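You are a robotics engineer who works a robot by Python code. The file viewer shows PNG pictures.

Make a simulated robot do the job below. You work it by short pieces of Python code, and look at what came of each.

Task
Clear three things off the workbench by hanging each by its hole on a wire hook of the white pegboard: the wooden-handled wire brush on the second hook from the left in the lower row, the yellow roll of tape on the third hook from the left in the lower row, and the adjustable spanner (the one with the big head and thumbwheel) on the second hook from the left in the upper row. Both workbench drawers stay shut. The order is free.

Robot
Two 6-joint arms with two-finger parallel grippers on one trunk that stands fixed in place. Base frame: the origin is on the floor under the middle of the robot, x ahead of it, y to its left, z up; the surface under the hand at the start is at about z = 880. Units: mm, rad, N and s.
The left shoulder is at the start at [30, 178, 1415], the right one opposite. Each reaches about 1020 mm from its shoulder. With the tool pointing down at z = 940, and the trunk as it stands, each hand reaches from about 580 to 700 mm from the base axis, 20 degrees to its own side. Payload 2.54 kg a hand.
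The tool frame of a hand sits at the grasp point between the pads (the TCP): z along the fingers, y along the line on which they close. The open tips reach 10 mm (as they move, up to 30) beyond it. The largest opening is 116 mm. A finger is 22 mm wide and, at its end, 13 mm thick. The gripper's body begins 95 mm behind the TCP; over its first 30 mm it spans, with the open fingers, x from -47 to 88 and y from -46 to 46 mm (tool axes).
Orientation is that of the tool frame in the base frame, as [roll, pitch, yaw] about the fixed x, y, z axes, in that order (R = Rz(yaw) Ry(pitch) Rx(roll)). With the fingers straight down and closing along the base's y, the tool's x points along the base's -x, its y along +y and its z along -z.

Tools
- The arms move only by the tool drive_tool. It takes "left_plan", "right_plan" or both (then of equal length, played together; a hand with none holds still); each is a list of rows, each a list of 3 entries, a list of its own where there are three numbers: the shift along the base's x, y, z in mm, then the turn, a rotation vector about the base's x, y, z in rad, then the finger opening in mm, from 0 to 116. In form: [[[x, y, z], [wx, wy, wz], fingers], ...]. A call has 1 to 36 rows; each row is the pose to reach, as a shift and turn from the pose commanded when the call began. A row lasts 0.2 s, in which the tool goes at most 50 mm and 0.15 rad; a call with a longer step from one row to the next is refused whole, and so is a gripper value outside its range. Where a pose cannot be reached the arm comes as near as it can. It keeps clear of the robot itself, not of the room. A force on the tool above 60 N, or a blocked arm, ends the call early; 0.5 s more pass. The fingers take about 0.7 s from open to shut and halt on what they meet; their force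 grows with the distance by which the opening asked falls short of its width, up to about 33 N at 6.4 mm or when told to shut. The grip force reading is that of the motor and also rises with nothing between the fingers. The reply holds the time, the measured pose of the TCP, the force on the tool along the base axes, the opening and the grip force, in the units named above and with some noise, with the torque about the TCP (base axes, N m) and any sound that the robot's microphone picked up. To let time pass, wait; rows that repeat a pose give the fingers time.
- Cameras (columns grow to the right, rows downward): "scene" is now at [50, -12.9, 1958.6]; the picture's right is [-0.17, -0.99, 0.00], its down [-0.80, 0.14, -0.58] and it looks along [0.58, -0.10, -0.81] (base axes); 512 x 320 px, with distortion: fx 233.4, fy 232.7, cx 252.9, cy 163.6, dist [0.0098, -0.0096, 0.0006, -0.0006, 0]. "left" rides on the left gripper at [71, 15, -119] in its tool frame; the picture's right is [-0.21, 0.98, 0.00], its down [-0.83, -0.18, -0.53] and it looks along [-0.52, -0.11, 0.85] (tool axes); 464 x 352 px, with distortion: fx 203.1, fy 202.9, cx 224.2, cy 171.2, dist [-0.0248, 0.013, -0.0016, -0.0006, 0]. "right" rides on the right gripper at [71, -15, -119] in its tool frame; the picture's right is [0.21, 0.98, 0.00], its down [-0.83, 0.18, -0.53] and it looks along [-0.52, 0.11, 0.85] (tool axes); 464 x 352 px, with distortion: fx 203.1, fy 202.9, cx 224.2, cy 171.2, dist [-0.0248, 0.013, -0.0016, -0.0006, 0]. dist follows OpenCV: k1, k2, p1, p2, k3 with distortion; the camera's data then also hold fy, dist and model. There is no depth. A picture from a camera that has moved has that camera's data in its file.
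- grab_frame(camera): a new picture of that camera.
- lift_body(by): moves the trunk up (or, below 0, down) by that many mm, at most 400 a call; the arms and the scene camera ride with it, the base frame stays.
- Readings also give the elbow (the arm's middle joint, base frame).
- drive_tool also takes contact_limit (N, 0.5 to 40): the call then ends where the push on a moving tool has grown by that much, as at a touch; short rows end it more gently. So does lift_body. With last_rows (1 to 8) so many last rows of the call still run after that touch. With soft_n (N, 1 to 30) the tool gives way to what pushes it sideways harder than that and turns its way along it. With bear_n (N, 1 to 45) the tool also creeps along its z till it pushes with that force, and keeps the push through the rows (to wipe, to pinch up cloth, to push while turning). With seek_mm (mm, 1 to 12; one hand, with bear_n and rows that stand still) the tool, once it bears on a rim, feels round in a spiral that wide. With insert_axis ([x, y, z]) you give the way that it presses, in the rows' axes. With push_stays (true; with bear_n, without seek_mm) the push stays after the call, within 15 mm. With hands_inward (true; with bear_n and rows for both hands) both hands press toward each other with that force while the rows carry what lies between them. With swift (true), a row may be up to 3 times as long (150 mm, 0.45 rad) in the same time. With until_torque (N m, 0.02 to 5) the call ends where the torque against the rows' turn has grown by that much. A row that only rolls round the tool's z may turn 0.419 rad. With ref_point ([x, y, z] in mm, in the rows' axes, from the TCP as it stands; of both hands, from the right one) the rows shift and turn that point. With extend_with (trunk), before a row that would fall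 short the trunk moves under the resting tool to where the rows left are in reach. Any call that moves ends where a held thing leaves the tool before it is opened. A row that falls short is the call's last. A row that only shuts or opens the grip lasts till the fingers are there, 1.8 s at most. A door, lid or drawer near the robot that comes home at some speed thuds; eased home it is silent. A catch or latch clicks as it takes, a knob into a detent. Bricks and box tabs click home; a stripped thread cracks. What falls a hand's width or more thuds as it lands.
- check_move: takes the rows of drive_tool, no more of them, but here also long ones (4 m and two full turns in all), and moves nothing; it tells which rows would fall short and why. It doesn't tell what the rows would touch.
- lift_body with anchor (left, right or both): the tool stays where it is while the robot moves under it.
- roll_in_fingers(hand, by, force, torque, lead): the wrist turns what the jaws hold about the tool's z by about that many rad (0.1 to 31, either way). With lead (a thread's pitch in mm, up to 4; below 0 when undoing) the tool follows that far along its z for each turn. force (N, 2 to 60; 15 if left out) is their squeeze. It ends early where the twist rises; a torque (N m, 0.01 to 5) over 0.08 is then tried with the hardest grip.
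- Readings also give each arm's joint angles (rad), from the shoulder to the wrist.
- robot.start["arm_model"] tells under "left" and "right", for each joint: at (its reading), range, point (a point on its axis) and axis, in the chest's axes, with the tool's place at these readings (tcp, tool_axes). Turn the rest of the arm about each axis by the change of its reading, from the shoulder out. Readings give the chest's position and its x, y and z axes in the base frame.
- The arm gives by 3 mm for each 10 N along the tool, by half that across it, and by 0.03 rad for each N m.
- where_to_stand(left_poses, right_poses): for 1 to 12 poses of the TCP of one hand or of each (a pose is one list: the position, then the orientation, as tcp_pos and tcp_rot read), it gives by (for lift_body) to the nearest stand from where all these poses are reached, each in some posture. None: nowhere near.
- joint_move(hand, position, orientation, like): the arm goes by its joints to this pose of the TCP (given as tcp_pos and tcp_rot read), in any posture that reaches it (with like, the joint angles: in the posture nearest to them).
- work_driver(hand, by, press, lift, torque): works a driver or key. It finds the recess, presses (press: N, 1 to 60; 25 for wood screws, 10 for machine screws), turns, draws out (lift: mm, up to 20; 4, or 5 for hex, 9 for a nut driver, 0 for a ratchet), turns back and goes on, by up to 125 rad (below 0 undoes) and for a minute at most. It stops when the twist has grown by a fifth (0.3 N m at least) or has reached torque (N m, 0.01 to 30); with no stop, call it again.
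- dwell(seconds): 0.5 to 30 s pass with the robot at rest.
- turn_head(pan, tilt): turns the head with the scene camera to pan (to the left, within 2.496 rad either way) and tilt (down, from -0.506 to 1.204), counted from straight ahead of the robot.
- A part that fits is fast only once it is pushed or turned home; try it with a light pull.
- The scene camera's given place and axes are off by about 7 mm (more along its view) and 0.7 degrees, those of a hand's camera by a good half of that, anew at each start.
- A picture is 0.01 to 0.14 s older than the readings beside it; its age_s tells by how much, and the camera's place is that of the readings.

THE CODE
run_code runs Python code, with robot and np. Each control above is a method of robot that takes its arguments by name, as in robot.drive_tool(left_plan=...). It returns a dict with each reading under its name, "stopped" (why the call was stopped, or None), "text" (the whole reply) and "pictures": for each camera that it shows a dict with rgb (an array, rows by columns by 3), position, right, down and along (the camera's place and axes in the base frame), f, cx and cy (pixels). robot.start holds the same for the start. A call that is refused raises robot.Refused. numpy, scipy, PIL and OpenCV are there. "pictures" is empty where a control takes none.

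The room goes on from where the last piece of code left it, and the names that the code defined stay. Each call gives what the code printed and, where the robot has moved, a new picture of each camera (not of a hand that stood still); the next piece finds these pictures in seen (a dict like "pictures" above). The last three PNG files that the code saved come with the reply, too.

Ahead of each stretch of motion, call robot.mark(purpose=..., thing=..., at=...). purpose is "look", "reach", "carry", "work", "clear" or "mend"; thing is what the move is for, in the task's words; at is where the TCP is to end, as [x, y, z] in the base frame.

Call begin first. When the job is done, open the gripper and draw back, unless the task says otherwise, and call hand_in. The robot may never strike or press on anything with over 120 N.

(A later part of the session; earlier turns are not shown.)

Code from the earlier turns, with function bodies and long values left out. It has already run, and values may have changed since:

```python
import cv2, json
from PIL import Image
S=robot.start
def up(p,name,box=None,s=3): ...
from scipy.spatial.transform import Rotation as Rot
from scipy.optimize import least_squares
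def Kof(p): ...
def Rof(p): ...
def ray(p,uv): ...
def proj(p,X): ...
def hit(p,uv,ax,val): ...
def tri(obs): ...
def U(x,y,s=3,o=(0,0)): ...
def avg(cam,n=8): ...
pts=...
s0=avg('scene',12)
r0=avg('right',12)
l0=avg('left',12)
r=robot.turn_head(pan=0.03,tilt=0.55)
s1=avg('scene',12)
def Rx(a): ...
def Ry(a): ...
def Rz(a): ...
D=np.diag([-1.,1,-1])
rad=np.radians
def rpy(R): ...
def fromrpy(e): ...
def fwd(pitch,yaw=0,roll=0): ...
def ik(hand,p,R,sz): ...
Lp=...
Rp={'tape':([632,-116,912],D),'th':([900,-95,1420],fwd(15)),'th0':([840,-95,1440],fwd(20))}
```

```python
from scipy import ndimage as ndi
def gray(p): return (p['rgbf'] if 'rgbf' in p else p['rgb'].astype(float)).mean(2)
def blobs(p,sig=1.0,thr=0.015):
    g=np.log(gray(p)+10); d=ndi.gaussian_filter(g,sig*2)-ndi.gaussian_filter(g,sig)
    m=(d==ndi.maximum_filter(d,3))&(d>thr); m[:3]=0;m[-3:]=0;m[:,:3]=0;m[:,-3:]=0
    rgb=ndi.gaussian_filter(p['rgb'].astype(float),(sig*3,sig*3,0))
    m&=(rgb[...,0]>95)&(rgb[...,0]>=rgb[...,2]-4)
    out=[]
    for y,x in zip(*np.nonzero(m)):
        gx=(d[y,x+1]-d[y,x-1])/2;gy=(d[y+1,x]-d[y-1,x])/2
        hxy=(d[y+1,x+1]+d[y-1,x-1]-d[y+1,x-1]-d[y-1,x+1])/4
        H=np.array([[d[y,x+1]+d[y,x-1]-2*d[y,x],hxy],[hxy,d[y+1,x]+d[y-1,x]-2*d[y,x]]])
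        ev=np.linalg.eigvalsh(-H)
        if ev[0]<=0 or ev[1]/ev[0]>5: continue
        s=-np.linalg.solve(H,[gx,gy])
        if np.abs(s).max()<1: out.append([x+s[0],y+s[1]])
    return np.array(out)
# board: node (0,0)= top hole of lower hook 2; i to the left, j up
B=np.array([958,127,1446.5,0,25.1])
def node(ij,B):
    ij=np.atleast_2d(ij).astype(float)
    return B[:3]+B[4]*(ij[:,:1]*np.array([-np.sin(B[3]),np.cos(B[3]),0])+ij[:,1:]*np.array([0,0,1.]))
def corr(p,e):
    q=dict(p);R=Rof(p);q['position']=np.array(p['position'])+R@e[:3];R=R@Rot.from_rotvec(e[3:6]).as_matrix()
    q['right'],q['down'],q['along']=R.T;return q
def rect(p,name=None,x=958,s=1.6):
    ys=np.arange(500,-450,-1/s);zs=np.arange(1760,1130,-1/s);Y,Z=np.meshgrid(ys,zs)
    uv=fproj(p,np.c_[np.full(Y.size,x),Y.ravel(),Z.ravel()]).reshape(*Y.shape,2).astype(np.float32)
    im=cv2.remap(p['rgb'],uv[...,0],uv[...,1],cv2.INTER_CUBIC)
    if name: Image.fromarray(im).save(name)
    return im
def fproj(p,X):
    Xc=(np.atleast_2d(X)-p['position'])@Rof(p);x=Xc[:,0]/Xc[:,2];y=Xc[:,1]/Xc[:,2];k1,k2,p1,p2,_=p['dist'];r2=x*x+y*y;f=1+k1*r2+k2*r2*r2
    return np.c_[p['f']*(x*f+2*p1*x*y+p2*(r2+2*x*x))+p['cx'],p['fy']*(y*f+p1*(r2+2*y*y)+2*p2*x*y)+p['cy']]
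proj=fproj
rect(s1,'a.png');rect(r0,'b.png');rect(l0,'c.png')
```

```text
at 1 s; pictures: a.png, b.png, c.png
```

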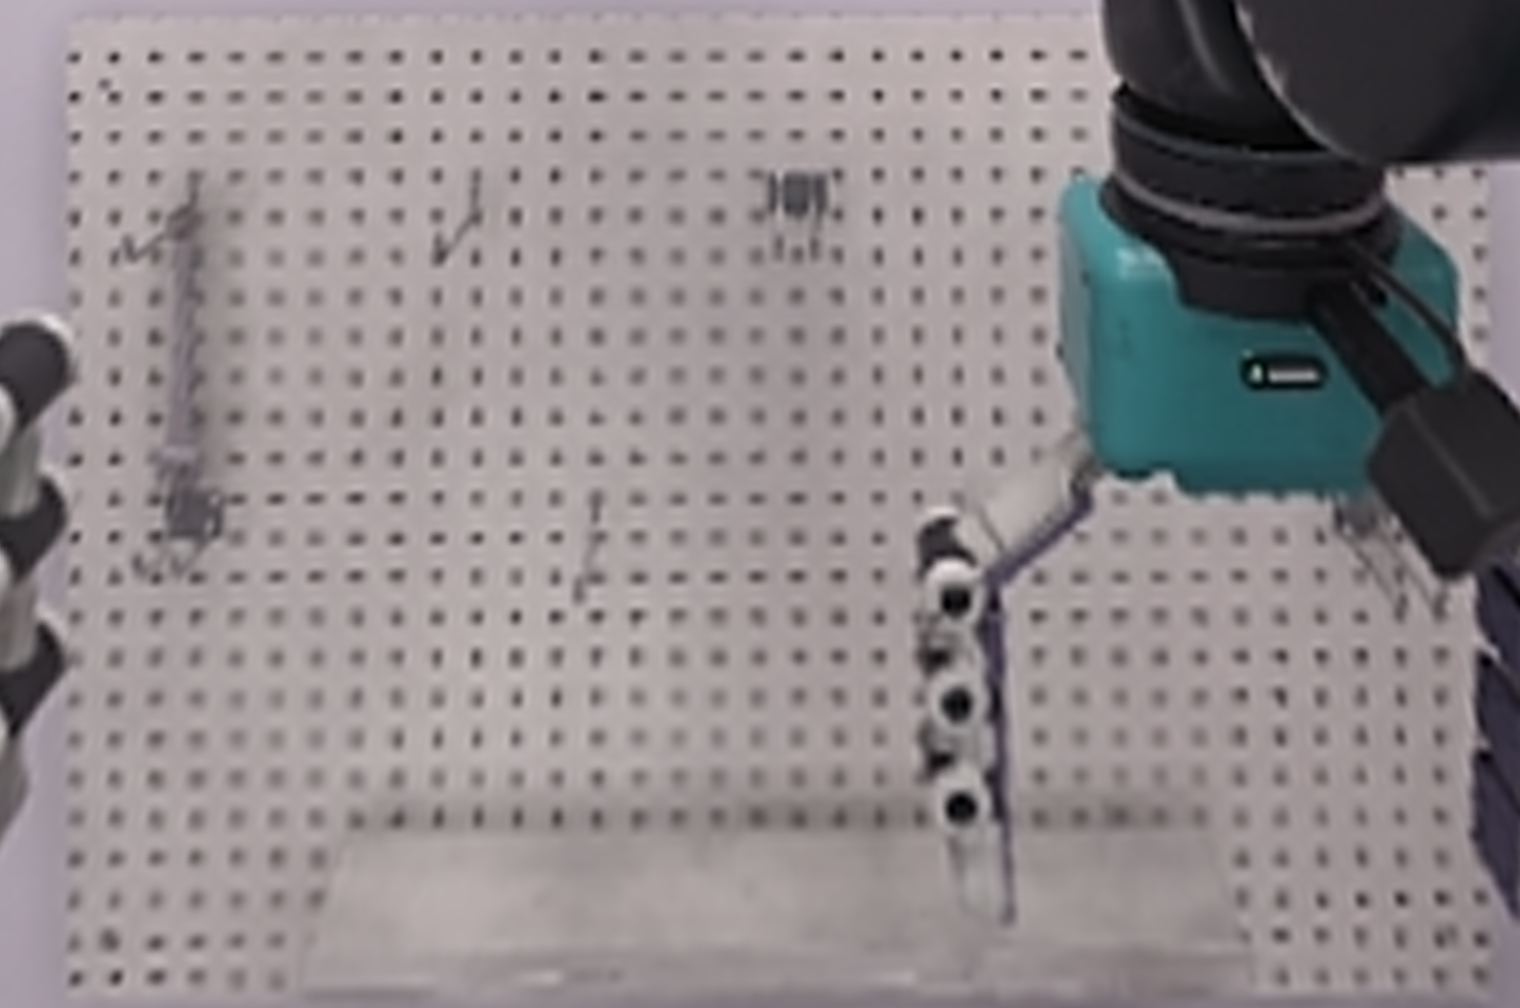

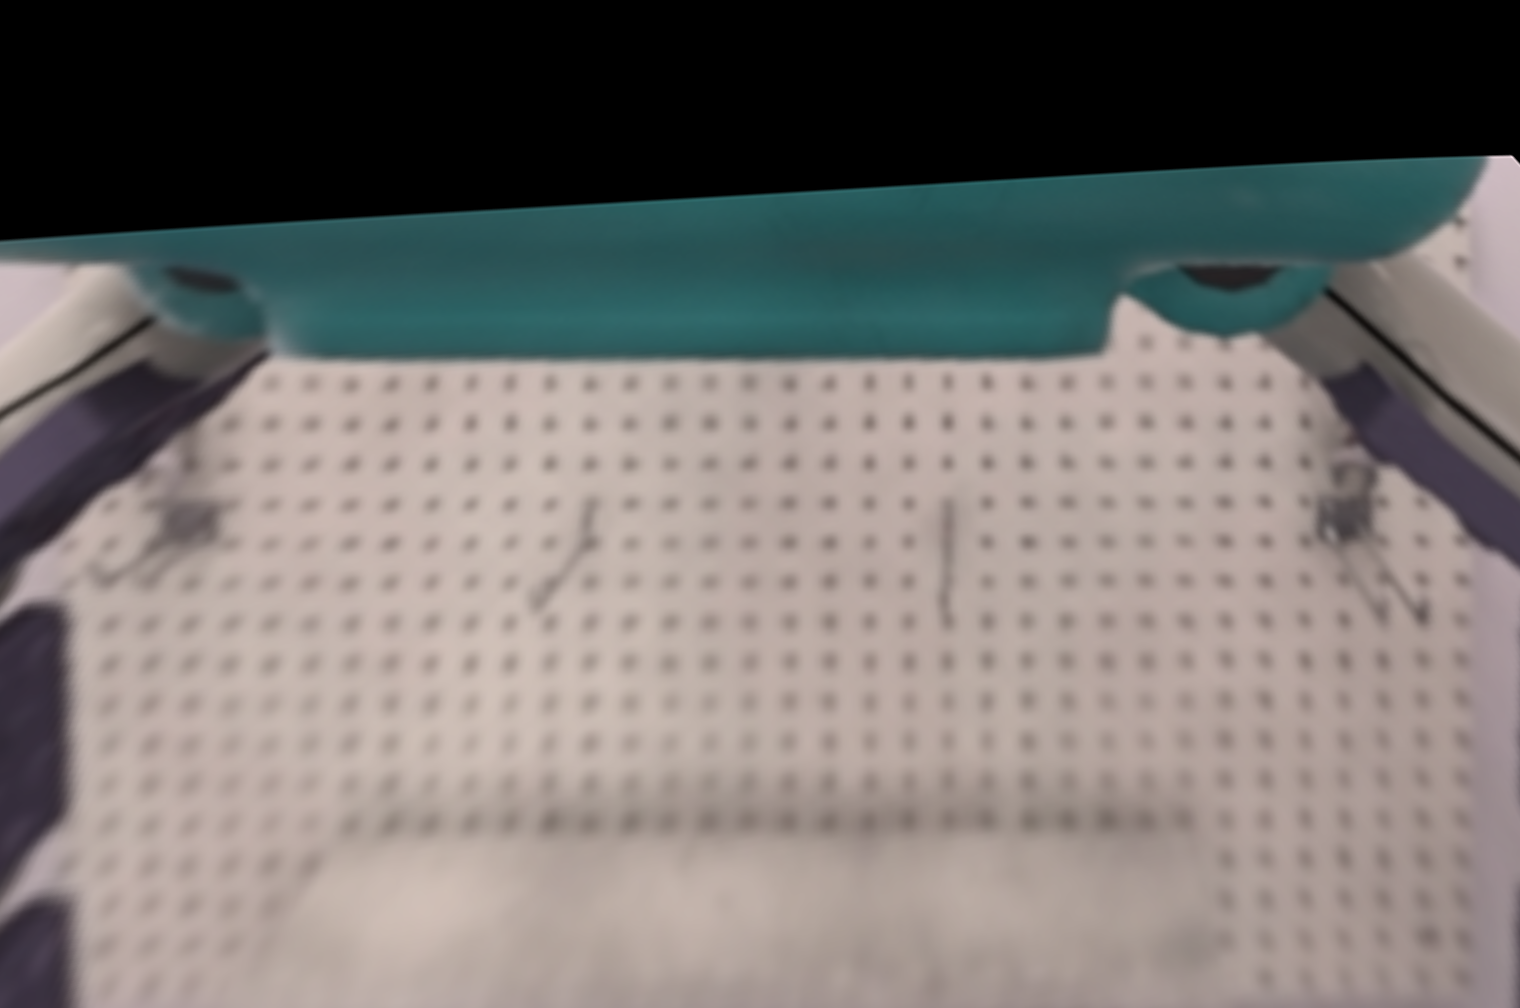

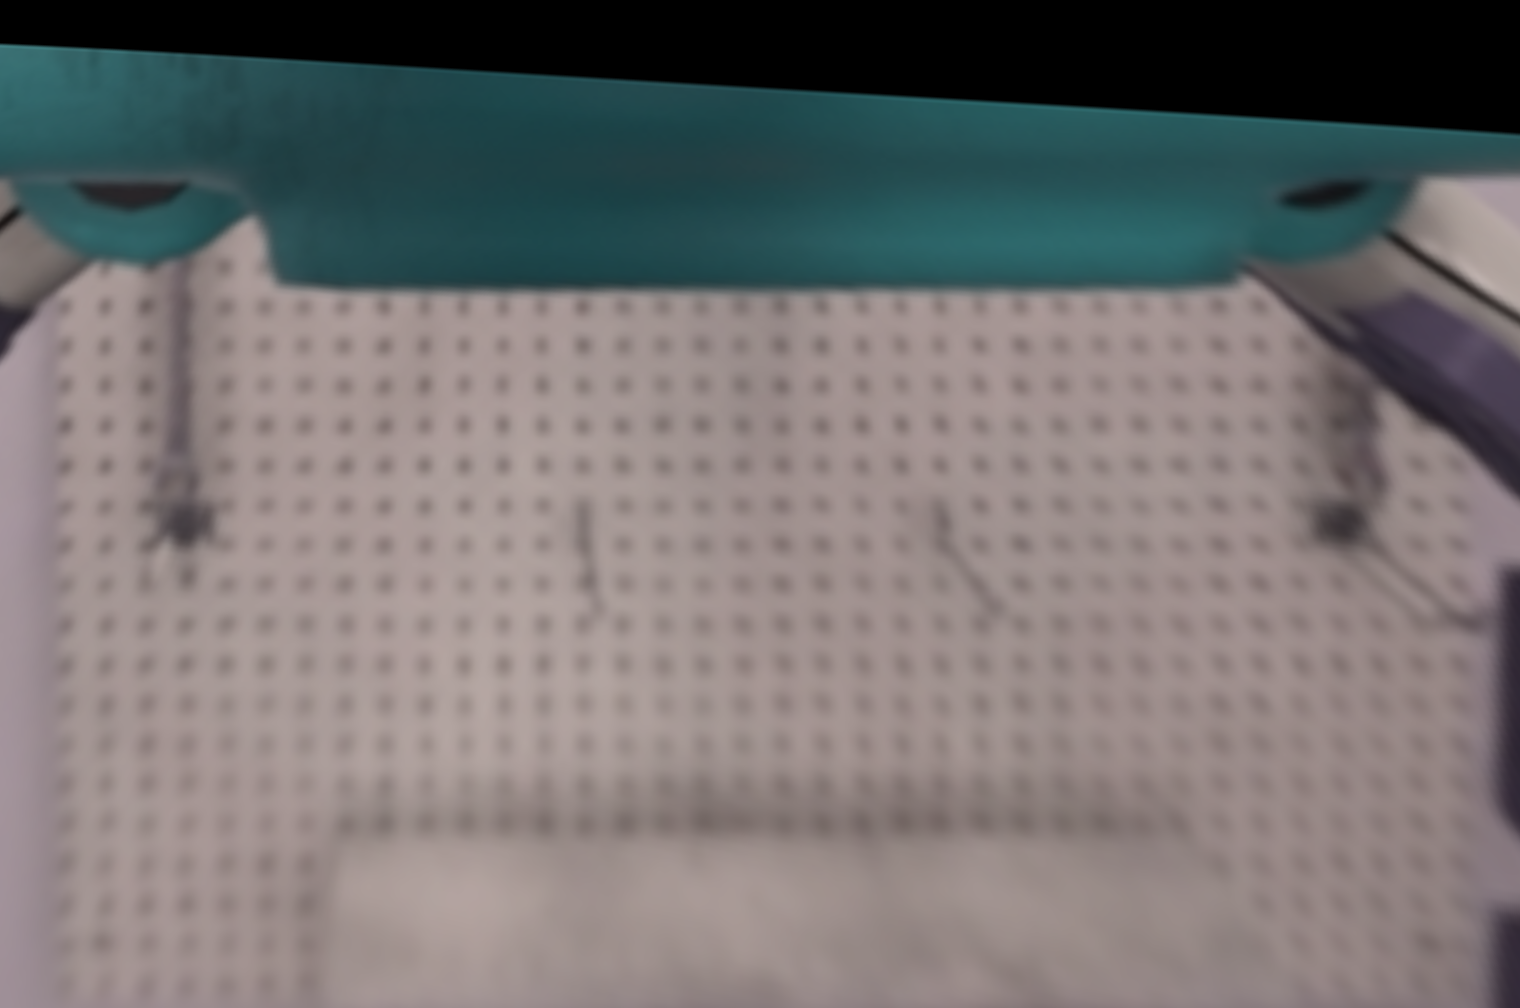

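```python
IJ=np.array([(i,j) for i in range(-22,14) for j in range(-12,12) if not(j<=-8 and -16<=i<=7)])
def rays(p,uv):
    n=cv2.undistortPoints(np.array(uv,float).reshape(-1,1,2),Kof(p),np.array(p['dist'])).reshape(-1,2)
    return np.c_[n,np.ones(len(n))]@Rof(p).T
def toij(p,uv,B):
    d=rays(p,uv);n=np.array([np.cos(B[3]),np.sin(B[3]),0]);t=((B[:3]-p['position'])@n)/(d@n)
    X=p['position']+d*t[:,None]-B[:3];ij=np.c_[X@[-np.sin(B[3]),np.cos(B[3]),0],X[:,2]]/B[4];ij[t<0]=999;return ij
okset=set(map(tuple,IJ))-{(0,0),(0,-1),(-9,0),(-9,-1),(3,8),(3,7)}
def match(p,e0,B,sig=1.0,thr=0.012,verbose=True):
    uv=blobs(p,sig,thr);q=corr(p,e0);ij=toij(q,uv,B)
    ins=np.array([tuple(k) in okset for k in ij.round().astype(int)]);uv=uv[ins];ij=ij[ins]
    off=np.angle(np.exp(2j*np.pi*ij).mean(0))/2/np.pi;ij=ij-off;e=np.array(e0,float)
    for tol in (0.25,0.15,0.09):
        k=ij.round();g=(np.abs(ij-k).max(1)<tol)&np.array([tuple(a) in okset for a in k.astype(int)])
        f=lambda e:np.r_[(proj(corr(p,e),node(k[g],B))-uv[g]).ravel()/0.25,(e-e0)/[15,15,15,.03,.03,.03]]
        e=least_squares(f,e,loss='soft_l1',x_scale=[1,1,1,.002,.002,.002]).x;ij=toij(corr(p,e),uv,B)
    res=np.linalg.norm(proj(corr(p,e),node(k,B))-uv,axis=1);g&=res<0.8
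    p['uv']=uv[g];p['ij']=k[g];p['e']=e
    if verbose: print('n',g.sum(),'off',off,'rms',np.sqrt((res[g]**2).mean()).round(2),'e',e[:3],np.degrees(e[3:]))
    return corr(p,e)
B=np.array([968,131,1440,0,25.4]);E={c:np.zeros(6) for c in('scene','left','right')}
PICS=[('scene',s0),('scene',s1),('right',r0),('left',l0)]
for c,p in PICS: match(p,E[c],B)
def bundle(fixpitch=None):
    global B
    cams=['scene','left','right'];n=len(PICS)
    def f(x):
        b=x[:5];out=[[b[3]/0.02,(b[4]-25.4)/(0.001 if fixpitch else 0.5)]]
        for i,c in enumerate(cams): out.append(x[5+6*i:11+6*i]/(np.array([4,4,6,.007,.007,.007])*(1 if c=='scene' else .6)))
        for i,(c,p) in enumerate(PICS):
            d=x[23+6*i:29+6*i];k=cams.index(c)
            out.append(d/[.4,.4,.4,.001,.001,.001]);out.append((proj(corr(p,x[5+6*k:11+6*k]+d),node(p['ij'],b))-p['uv']).ravel()/0.5)
        return np.concatenate(out)
    x=np.r_[B,E['scene'],E['left'],E['right'],np.zeros(6*n)]
    r=least_squares(f,x,x_scale='jac');x=r.x;sd=np.sqrt(np.diag(np.linalg.inv(r.jac.T@r.jac)))
    B=x[:5];print('B',B,'sd',sd[:5])
    for i,c in enumerate(cams): E[c]=x[5+6*i:11+6*i];print(c,E[c][:3],np.degrees(E[c][3:]),'sd',sd[5+6*i:8+6*i],np.degrees(sd[8+6*i:11+6*i]))
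    for i,(c,p) in enumerate(PICS): d=x[23+6*i:29+6*i];p['e']=E[c]+d;print('  ',c,d[:3],np.degrees(d[3:]))
bundle()
C=lambda p:corr(p,p['e'])
for k,v in pts.items():
    print(k,*tri([(C(p),U(*uv)) for p,uv in zip((s0,r0,l0),v) if uv]))
```

```text
n 476 off [-0.03   0.235] rms 0.17 e [-0.076  6.268  1.844] [ 0.039 -0.049  0.134]
n 554 off [-0.098  0.136] rms 0.16 e [-0.628  3.631  0.727] [ 0.034 -0.099  0.099]
n 387 off [0.218 0.003] rms 0.19 e [-0.534 -6.587 -3.792] [-0.29  -0.242  0.223]
n 404 off [ 0.154 -0.074] rms 0.19 e [-5.76  -3.608 -6.659] [-0.154  0.135  0.027]
B [ 976.733  134.688 1436.872    0.002   25.47 ] sd [5.761 2.329 3.728 0.002 0.175]
scene [-2.402  2.018  6.942] [ 0.042 -0.149  0.044] sd [1.791 1.434 2.081] [0.062 0.102 0.093]
left [-1.091  0.627 -1.967] [-0.132  0.144 -0.04 ] sd [1.985 1.64  1.933] [0.094 0.097 0.118]
right [-0.448 -0.875  1.986] [-0.253 -0.165  0.133] sd [2.029 1.605 2.25 ] [0.089 0.094 0.118]
   scene [ 0.006  0.076 -0.06 ] [-0.012  0.02  -0.003]
   scene [-0.03  -0.055  0.09 ] [ 0.013 -0.023  0.004]
   right [-0.012 -0.024  0.025] [-0.014 -0.009  0.008]
   left [-0.03   0.017 -0.024] [-0.007  0.008 -0.002]
tape [ 636.538 -115.099  901.054] [array([ 0.1, -0.2]), array([0.1, 0. ]), array([ 0.1, -0.2])]
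brush hole [452.601 444.973 914.064] [array([ 0.3, -0.3]), array([0. , 0.3]), array([ 0.1, -0.5])]
span hole [719.418 110.188 889.65 ] [array([-0.2,  0.1]), array([-0.1,  0.1]), array([-0.2,  0. ])]
span head [550.406 110.346 886.336] [array([ 0.3, -0.2]), array([0.2, 0.7]), array([-0.1, -0.7])]
brush end [461.525 190.364 904.515] [array([ 0.1, -0.4]), array([-0.1, -0.3]), array([ 0.2, -0.1])]
board BL [ 966.146  468.147 1134.179] [array([ 0.2, -0.4]), array([ 0.1, -0.4])]
board BR [ 986.849 -437.649 1113.013] [array([-0.5,  0. ]), array([-0.7, -0.2])]
hook2 tip [ 902.558  137.87  1426.157] [array([-0.6, -0.4]), array([-0.4,  0.5]), array([-0.3, -0.9])]
hook2 base [ 979.032  134.568 1436.095] [array([-0.8, -0. ]), array([-0.5, -0.1]), array([-0.4,  0. ])]
at 1 s; pictures: none, as the robot has not moved
```

```python
from scipy.interpolate import PchipInterpolator, CubicSpline
from scipy.spatial.transform import RotationSpline, Slerp
last=r; OPEN={'left':116.,'right':116.}; CMD={}
def pose(h,r=None):
    r=r or last; return np.array(r[h+'_tcp_pos'],float),fromrpy(r[h+'_tcp_rot'])
for h in OPEN: CMD[h]=pose(h)
def dense(h,wps):
    p0,R0=CMD[h];P=np.array([p0]+[w[0] for w in wps],float);Rs=Rot.from_matrix([R0]+[w[1] for w in wps]);G=np.array([OPEN[h]]+[w[2] for w in wps],float)
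    seg=np.maximum(np.maximum(np.linalg.norm(np.diff(P,axis=0),axis=1)/50,(Rs[1:]*Rs[:-1].inv()).magnitude()/.15),1e-3);t=np.r_[0,np.cumsum(seg)]
    s=np.linspace(0,t[-1],600);Pd=PchipInterpolator(t,P)(s)
    V=(Rs*Rs[0].inv()).as_rotvec();Rd=Rot.from_rotvec(PchipInterpolator(t,V)(s))*Rs[0];Gd=PchipInterpolator(t,G)(s)
    c=np.r_[0,np.cumsum(np.maximum(np.linalg.norm(np.diff(Pd,axis=0),axis=1)/50,(Rd[1:]*Rd[:-1].inv()).magnitude()/.15)+1e-9)]
    return Pd,Rd,Gd,c
def ease(n,a=0.22):
    u=np.linspace(0,1,2001);v=np.minimum(1,np.minimum(u,1-u)/a);s=np.cumsum(v);s/=s[-1];return np.interp(np.arange(1,n+1)/n,u,s)
def plan(speed=0.9,n=None,**hands):
    Dn={h:dense(h,w) for h,w in hands.items()}
    n=n or max(3,int(np.ceil(max(d[3][-1] for d in Dn.values())/0.78/speed)));out={};ab={}
    for h,(Pd,Rd,Gd,c) in Dn.items():
        idx=np.clip(np.searchsorted(c,ease(n)*c[-1]),0,599);idx[-1]=599;p0,R0=CMD[h]
        out[h+'_plan']=[[(Pd[i]-p0).tolist(),(Rd[i]*Rot.from_matrix(R0).inv()).as_rotvec().tolist(),float(np.clip(Gd[i],0,116))] for i in idx]
        ab[h]=[(Pd[i],Rd[i].as_matrix(),Gd[i]) for i in idx]
    return out,ab
def check(speed=0.9,n=None,show=False,**hands):
    o,ab=plan(speed,n,**hands);print('rows',len(next(iter(o.values()))),robot.check_move(**o)['text'])
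    if show:
        for h in ab:
            for p,R,g in ab[h]: print(h,p.round(0),ik(h,p,R,last['chest position'][2]+1.3))
def brief(r,hs=('left','right')):
    print('t',r['time_s'],'stopped',r['stopped'],'chest',r['chest position'])
    for h in hs: print(h,r[h+'_tcp_pos'],r[h+'_tcp_rot'],'F',r[h+'_contact_force'],'T',r[h+'_ft_torque'],'w',r[h+'_grip_width'],'g',r[h+'_gripper_force'],'q',r[h+'_joint angles'])
    for l in r['text'].split('\n'):
        if not l.startswith(('left_','right_','time_s','trunk travel','chest','head pan')): print('  !',l)
def go(speed=0.9,n=None,kw={},**hands):
    global last
    o,ab=plan(speed,n,**hands);last=robot.drive_tool(**o,**kw)
    for h in ab:
        CMD[h]=pose(h) if last['stopped'] else ab[h][-1][:2];OPEN[h]=float(ab[h][-1][2])
    brief(last,list(hands));return last
robot.mark(purpose='reach',thing='yellow roll of tape',at=[636,-115,990])
last=robot.lift_body(by=-200);brief(last)
for h in OPEN: CMD[h]=pose(h)
W=dict(right=[([620,-114,1100],D,92),([636,-115,990],D,88)],left=[([450,310,1130],Rz(rad(88))@D,66),([457,325,1015],Rz(rad(92))@D,60)])
check(**W)
```

```text
t 4.4 stopped None chest [2.1, 0.0, 1213.2]
left [301.5, 206.2, 1601.7] [3.141, -0.001, 3.141] F [-0.2, 0.3, 0.4] T [-0.01, -0.02, -0.01] w 116.0 g 0.0 q [0.101, 0.003, 0.0, 0.545, 0.0, 1.571, -0.101]
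right [418.7, -100.6, 1495.2] [3.141, -0.002, -3.142] F [0.2, -0.1, 0.9] T [0.02, -0.03, 0.03] w 116.2 g 0.0 q [-0.197, 0.051, 0.0, 1.005, 0.0, 1.571, 0.197]
rows 21 every row is in reach
at 4 s; pictures: scene, right, left
```

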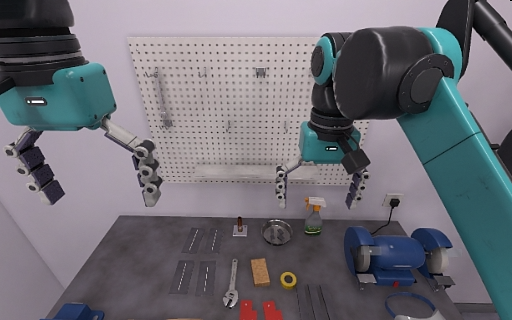

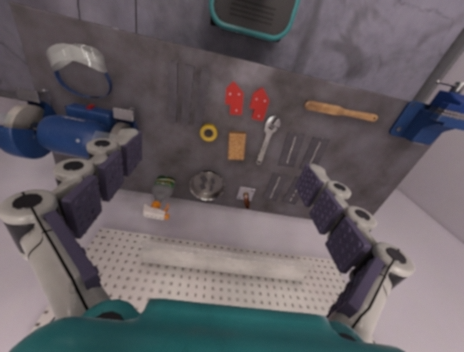

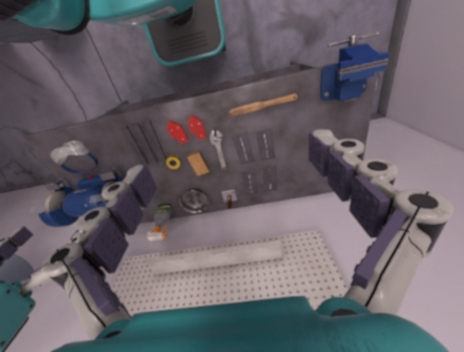

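```python
s2=avg('scene',10);r1=avg('right',10);l1=avg('left',10)
go(**W)
s3=avg('scene',12);r2=avg('right',10);l2=avg('left',10)
for c,p in (('scene',s3),('right',r1),('left',l1)): match(p,E[c],B);PICS.append((c,p))
bundle()
up(r2,'a.png');up(l2,'b.png');rect(C(s3),'c.png',x=B[0])
```

```text
t 9.8 stopped None chest [4.3, 1.5, 1213.9]
right [634.2, -115.0, 990.7] [3.138, 0.004, 3.141] F [-0.8, -0.4, -0.2] T [-0.01, -0.01, 0.0] w 90.1 g 0.1 q [-0.103, 0.822, 0.0, 2.299, 0.002, 1.564, 0.103]
left [454.1, 324.5, 1016.6] [-3.14, -0.001, -1.538] F [0.1, -0.1, 0.2] T [-0.01, -0.03, 0.01] w 58.9 g 0.0 q [0.335, 0.466, 0.0, 2.532, 0.002, 1.566, 1.271]
  ! left joints allow a turn about the tool's z of: [4.189, -1.745]
  ! right joints allow a turn about the tool's z of: [2.793, -2.967]
n 715 off [-0.023  0.01 ] rms 0.17 e [-2.321  2.958  7.334] [ 0.088 -0.189  0.057]
n 142 off [0.029 0.058] rms 0.2 e [-0.891 -0.589  1.16 ] [-0.097 -0.158  0.176]
n 219 off [-0.015  0.089] rms 0.22 e [ 0.26   1.486 -2.381] [ 0.061  0.042 -0.096]
B [ 975.057  134.244 1438.034    0.002   25.413] sd [2.467 2.175 1.988 0.002 0.068]
scene [-2.376  2.084  7.277] [ 0.059 -0.156  0.056] sd [1.677 1.355 1.803] [0.05  0.098 0.08 ]
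left [-1.03   0.765 -2.096] [-0.079  0.098 -0.058] sd [1.679 1.54  1.767] [0.083 0.083 0.107]
right [-0.287 -1.209  1.299] [-0.226 -0.178  0.157] sd [1.667 1.458 1.869] [0.08  0.081 0.108]
   scene [ 0.003  0.051 -0.068] [-0.011  0.026 -0.006]
   scene [-0.005 -0.054  0.062] [ 0.005 -0.009 -0.002]
   right [0.069 0.17  0.217] [-0.044  0.002 -0.009]
   left [-0.105  0.178  0.013] [-0.048  0.021  0.031]
   scene [-0.022  0.024  0.038] [ 0.007 -0.02   0.009]
   right [-0.077 -0.203 -0.201] [ 0.031 -0.012  0.018]
   left [ 0.077 -0.157 -0.039] [ 0.044 -0.016 -0.034]
at 10 s; pictures: scene, right, left, a.png, b.png, c.png
```

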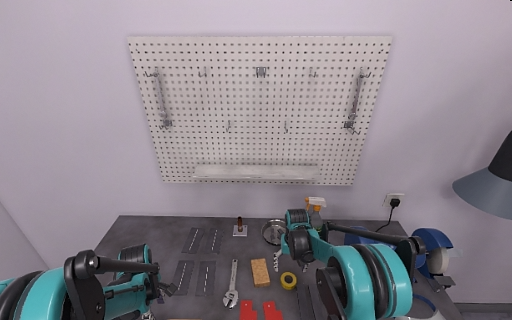

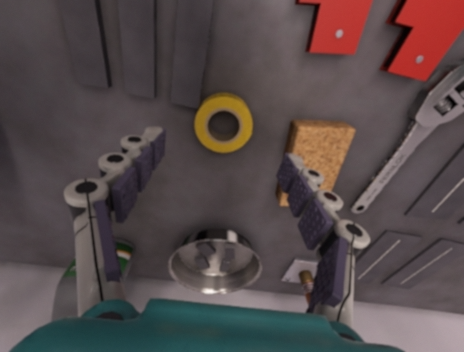

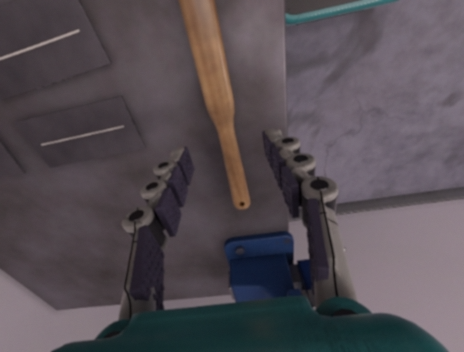

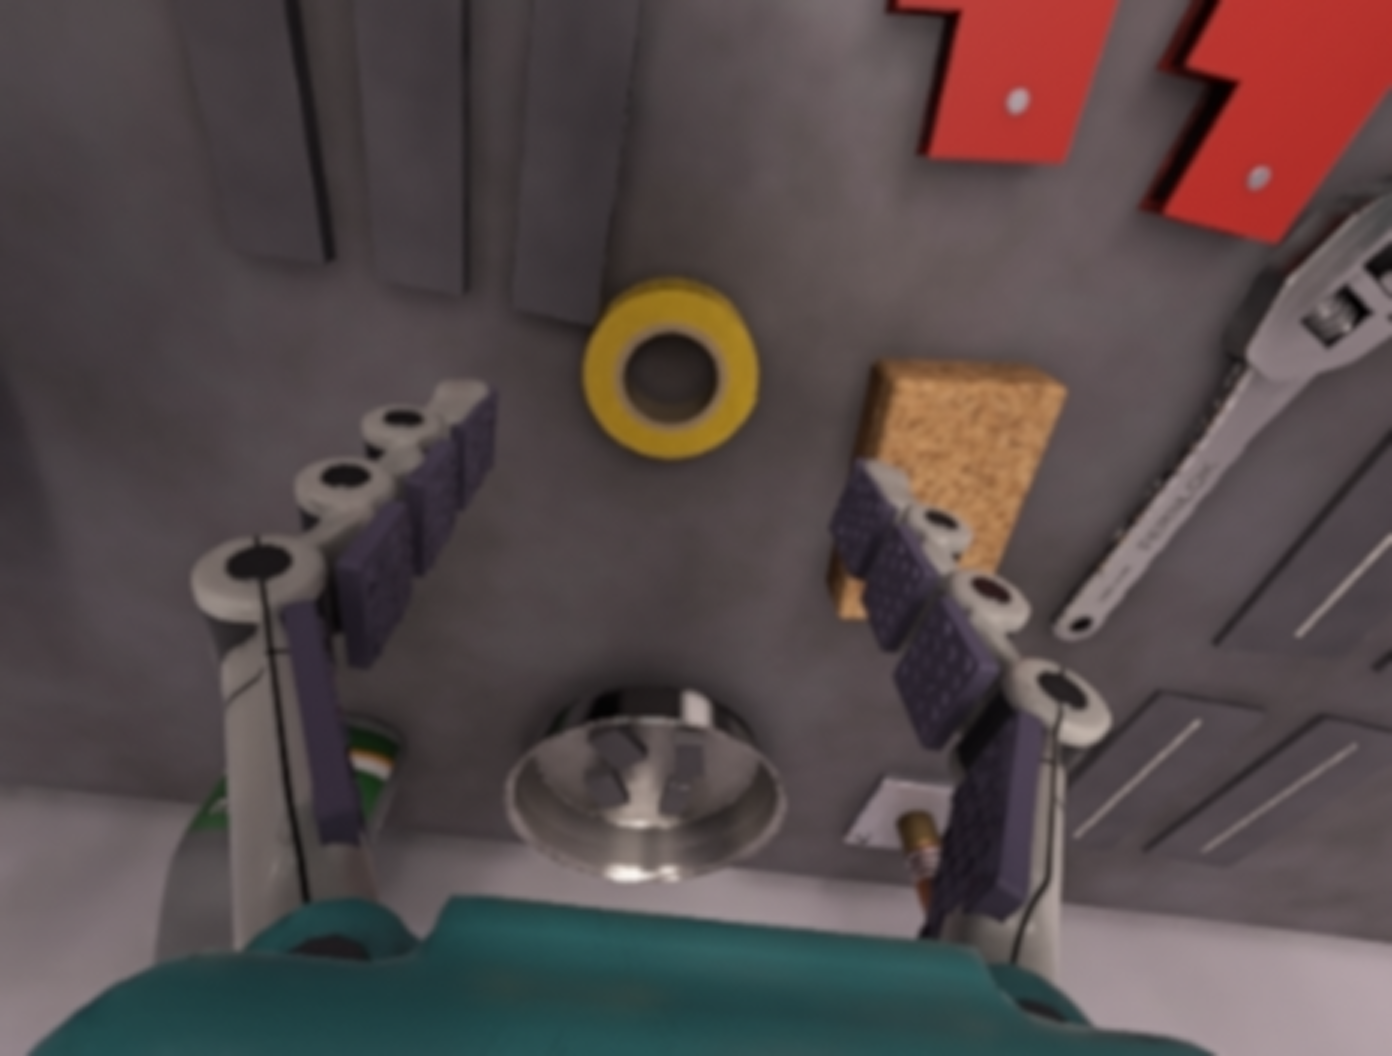

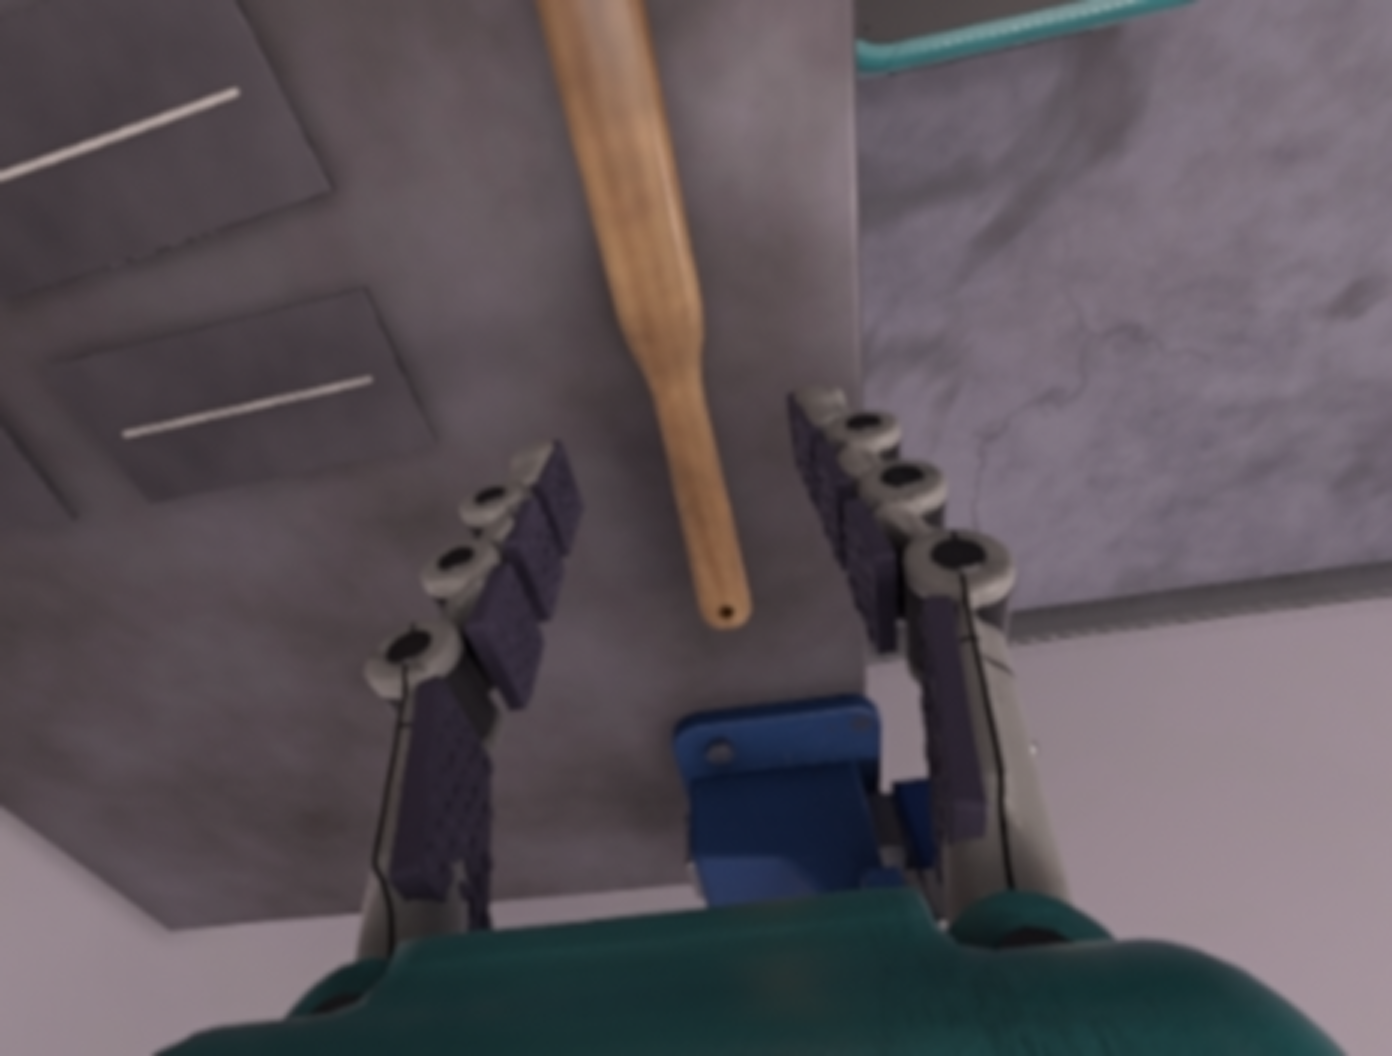

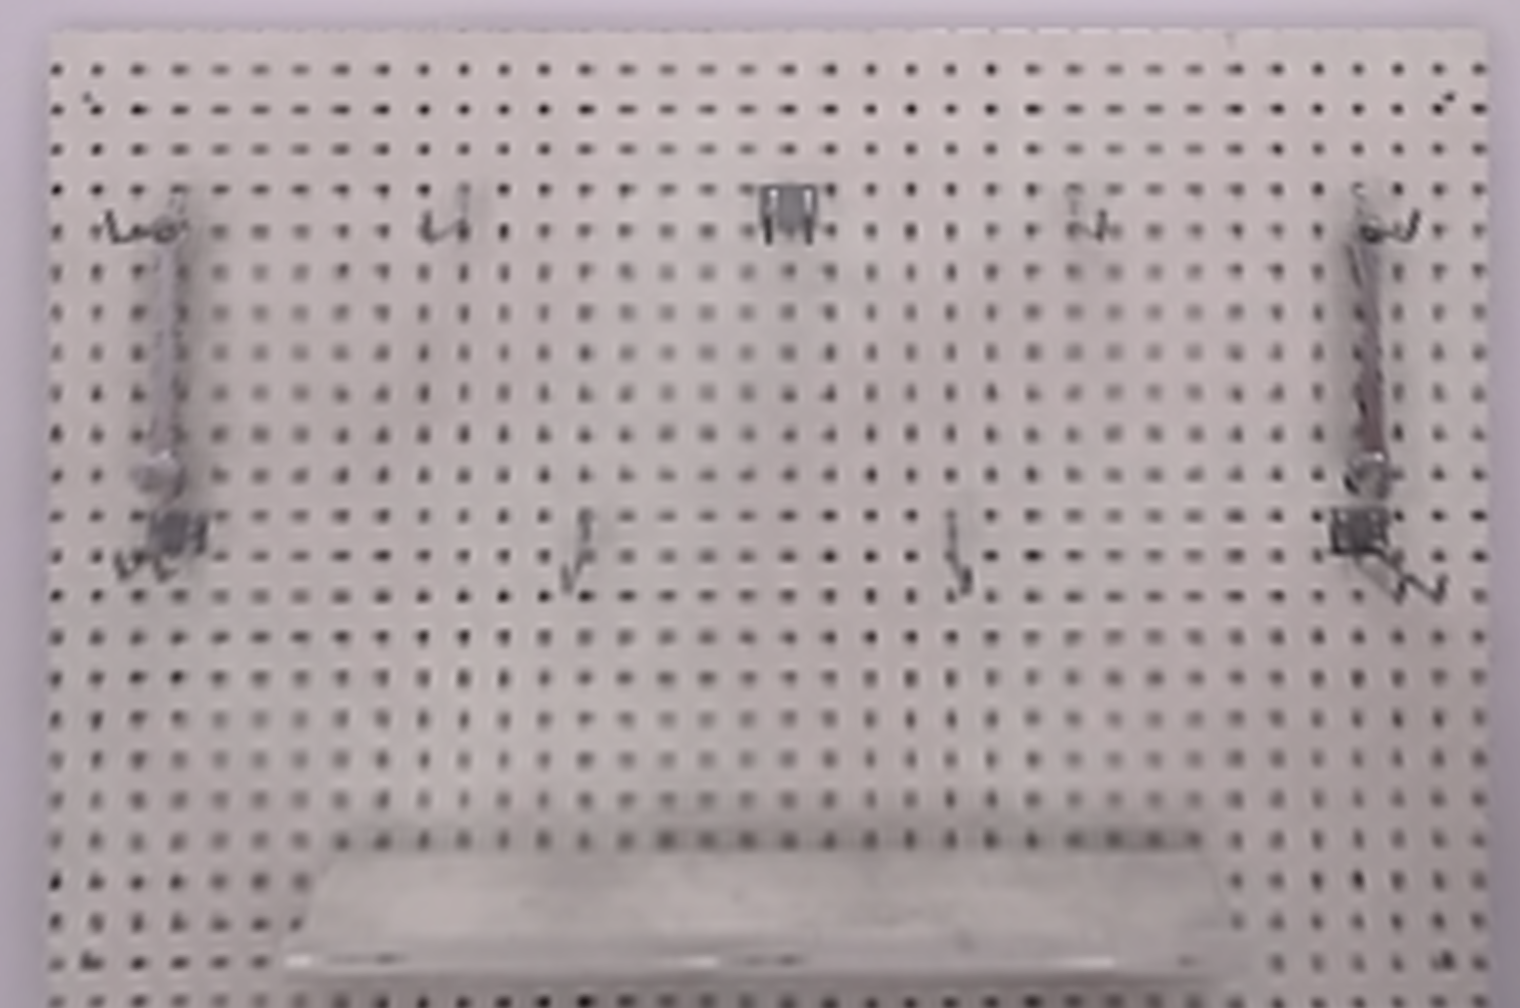

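```python
r2['e']=E['right'];l2['e']=E['left']
def top(p,z,x0,x1,y0,y1,s=6,name=None,grid=10,gain=1):
    xs=np.arange(x1,x0,-1/s);ys=np.arange(y1,y0,-1/s);Y,X=np.meshgrid(ys,xs)
    uv=proj(p,np.c_[X.ravel(),Y.ravel(),np.full(X.size,z)]).reshape(*X.shape,2).astype(np.float32)
    im=np.clip(cv2.remap(p['rgbf'].astype(np.float32),uv[...,0],uv[...,1],cv2.INTER_CUBIC)*gain,0,255).astype(np.uint8)
    for x in range(int(np.ceil(x0/grid))*grid,int(x1),grid):
        for y in range(int(np.ceil(y0/grid))*grid,int(y1),grid): cv2.circle(im,(int(round((y1-y)*s)),int(round((x1-x)*s))),1,(0,255,255),-1)
        cv2.putText(im,str(x),(0,int((x1-x)*s)+4),0,.4,(255,255,0))
    for y in range(int(np.ceil(y0/grid))*grid,int(y1),grid): cv2.putText(im,str(y),(int((y1-y)*s)-12,10),0,.4,(255,255,0))
    if name: Image.fromarray(im).save(name)
    return im
def dark(p,uv,sig=1.0,r=2,sign=1,ch=None):
    g=gray(p) if ch is None else p['rgbf'][...,ch]
    d=sign*(ndi.gaussian_filter(g,sig*2)-ndi.gaussian_filter(g,sig));a=np.arange(-r,r+.01,.05);X,Y=np.meshgrid(uv[0]+a,uv[1]+a)
    v=ndi.map_coordinates(d,[Y,X],order=3);k=v.argmax();return np.array([X.flat[k],Y.flat[k]])
for nm,X0,ps in (('brush hole',[452.6,445,914],(s0,r0,l0,r1,l1,l2)),('span hole',[719,110,888],(s0,s1,s3,r2))):
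    print(nm,*tri([(C(p),dark(p,proj(C(p),X0)[0] if p is not l2 and p is not r2 else (U(726,611) if p is l2 else U(1079,624)),sig=.6,r=.9,ch=0)) for p in ps]))
def ymask(p,z):
    im=top(C(p),z,590,680,-160,-70,s=4,grid=1000).astype(float);v=(im[...,0]+im[...,1])/2-im[...,2];m=v>v.max()*.55;yy,xx=np.nonzero(ndi.binary_fill_holes(m));return 680-yy.mean()/4,-70-xx.mean()/4,2*np.sqrt(len(xx)/np.pi)/4
for z in (890,895,900): print(z,np.array([ymask(p,z) for p in (s0,s3,r0,l0,r1,l1,r2)]).round(1).tolist())
top(C(r2),898,570,700,-200,-20,name='a.png');top(C(l2),912,410,500,210,470,name='b.png');top(C(r2),887,520,740,50,170,name='c.png',s=5)
def intool(p,h,r=None):
    P,R=pose(h,r);q=dict(p);q['position']=(p['position']-P)@R;q['right'],q['down'],q['along']=(R.T@Rof(p)).T;return q
for p,h,rr,pp in ((r2,'right',last,[(497,391),(862,459)]),(l2,'left',last,[(558,439),(789,392)]),(r0,'right',S,[(424,394),(922,492)])):
    q=intool(C(p),h,rr);w=rr[h+'_grip_width'];print(h,w,q['position'],[(hit(q,U(*a),0,11),hit(q,U(*a),1,s*w/2)) for a,s in zip(pp,(-1,1))])
```

```text
brush hole [452.596 442.097 921.12 ] [array([ 0.2, -0.3]), array([0.2, 0.2]), array([-0.1, -0.5]), array([0.2, 0.3]), array([ 0.1, -0.1]), array([-0.2, -0.9])]
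span hole [723.575 108.472 886.564] [array([ 0.1, -0.1]), array([-0.2, -0.3]), array([ 0.2, -0.1]), array([ 0.4, -1.2])]
890 [[639.9, -115.8, 66.9], [638.7, -115.5, 66.8], [639.5, -115.7, 66.5], [639.7, -117.1, 68.9], [640.4, -115.6, 66.1], [640.8, -117.6, 68.8], [642.2, -114.8, 65.3]]
895 [[637.1, -115.3, 66.6], [635.6, -114.9, 66.4], [637.9, -115.7, 66.1], [637.7, -115.5, 68.6], [638.4, -115.6, 65.6], [638.4, -115.5, 68.4], [640.5, -115.1, 63.8]]
900 [[634.4, -114.8, 66.3], [632.5, -114.2, 66.1], [636.3, -115.7, 65.7], [635.7, -113.8, 68.3], [636.3, -115.6, 65.0], [635.9, -113.5, 68.0], [638.7, -115.5, 62.3]]
right 90.1 [  69.67   -15.064 -118.69 ] [(array([ 11.   , -44.531,  14.669]), array([  9.968, -45.05 ,  17.015])), (array([11.   , 45.493, 17.81 ]), array([11.429, 45.05 , 16.811]))]
left 58.9 [  69.76    13.383 -117.336] [(array([ 11.   , -29.216,  22.851]), array([ 10.678, -29.45 ,  23.619])), (array([11.   , 29.343, 23.331]), array([10.607, 29.45 , 24.273]))]
right 116.2 [  70.854  -15.786 -118.231] [(array([ 11.   , -59.053,   8.176]), array([ 12.318, -58.1  ,   5.392])), (array([11.   , 58.243,  8.115]), array([11.116, 58.1  ,  7.871]))]
at 10 s; pictures: a.png, b.png, c.png
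```

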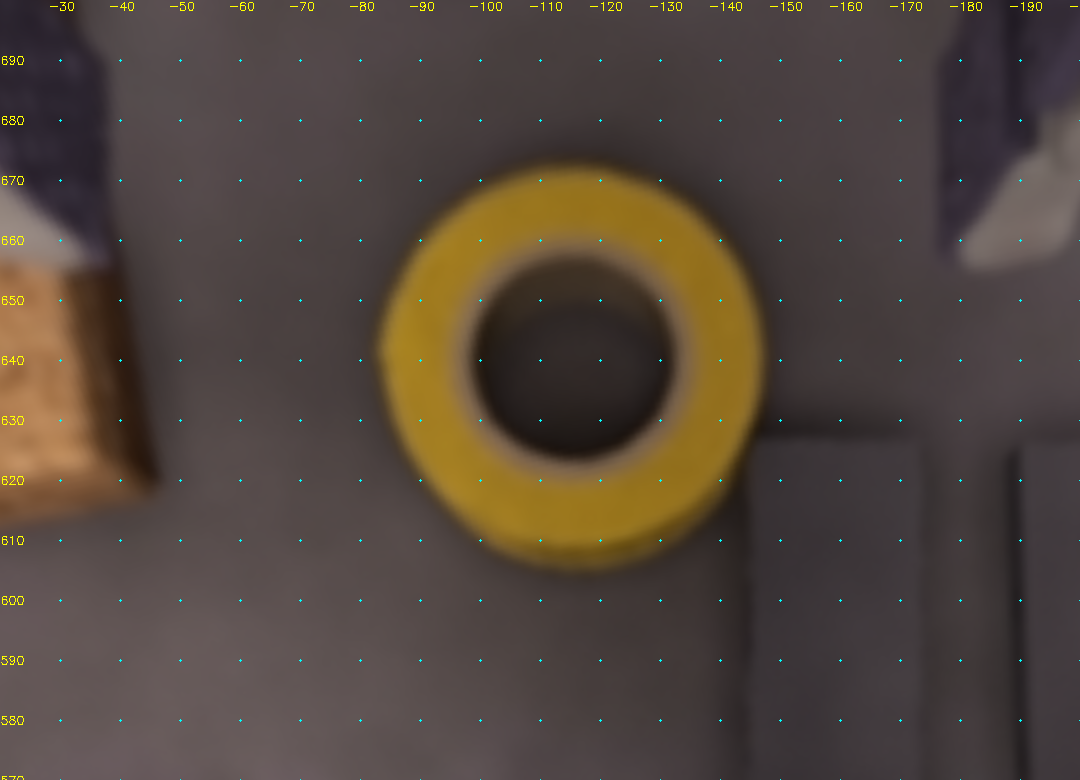

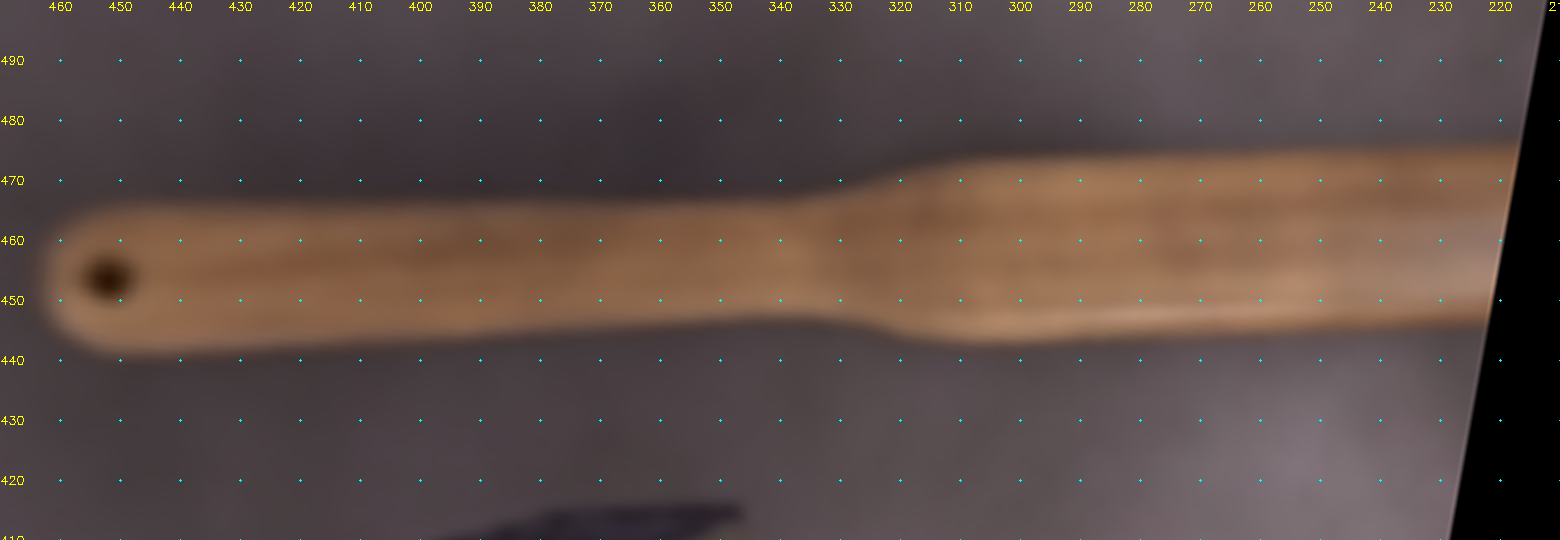

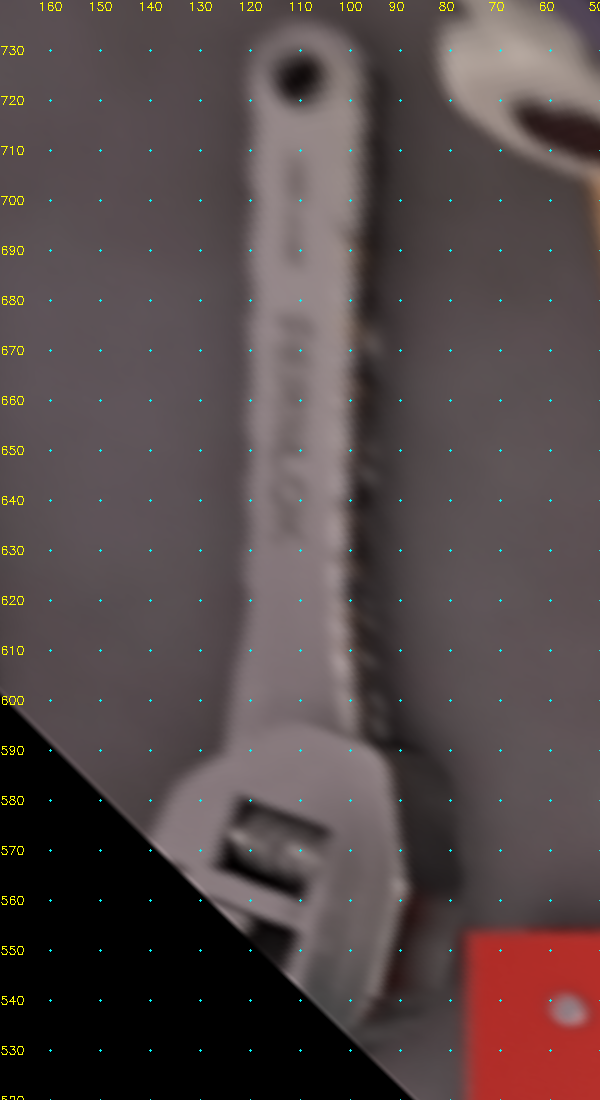

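```python
def grip(h,w,n=2):
    global last
    last=robot.drive_tool(**{h+'_plan':[[[0,0,0],[0,0,0],w]]*n});OPEN[h]=float(w);brief(last,[h])
robot.mark(purpose='reach',thing='yellow roll of tape',at=[641,-115.5,912])
go(right=[([642,-115.5,911.5],D,80)],speed=.5)
r3=avg('right',6);r3['e']=E['right']
print(ymask(r3,897))
top(C(r3),899,590,690,-180,-50,name='a.png')
```

```text
t 12.1 stopped None chest [4.5, 1.5, 1213.9]
right [639.6, -117.6, 913.4] [3.14, 0.002, 3.141] F [0.0, 0.4, 0.1] T [0.0, 0.02, 0.0] w 80.1 g 0.0 q [-0.099, 0.99, 0.0, 2.429, 0.0, 1.567, 0.099]
  ! right joints allow a turn about the tool's z of: [2.793, -2.967]
(np.float64(637.8246317323922), np.float64(-114.8064772901642), np.float64(64.41157548546323))
at 12 s; pictures: scene, right, a.png
```

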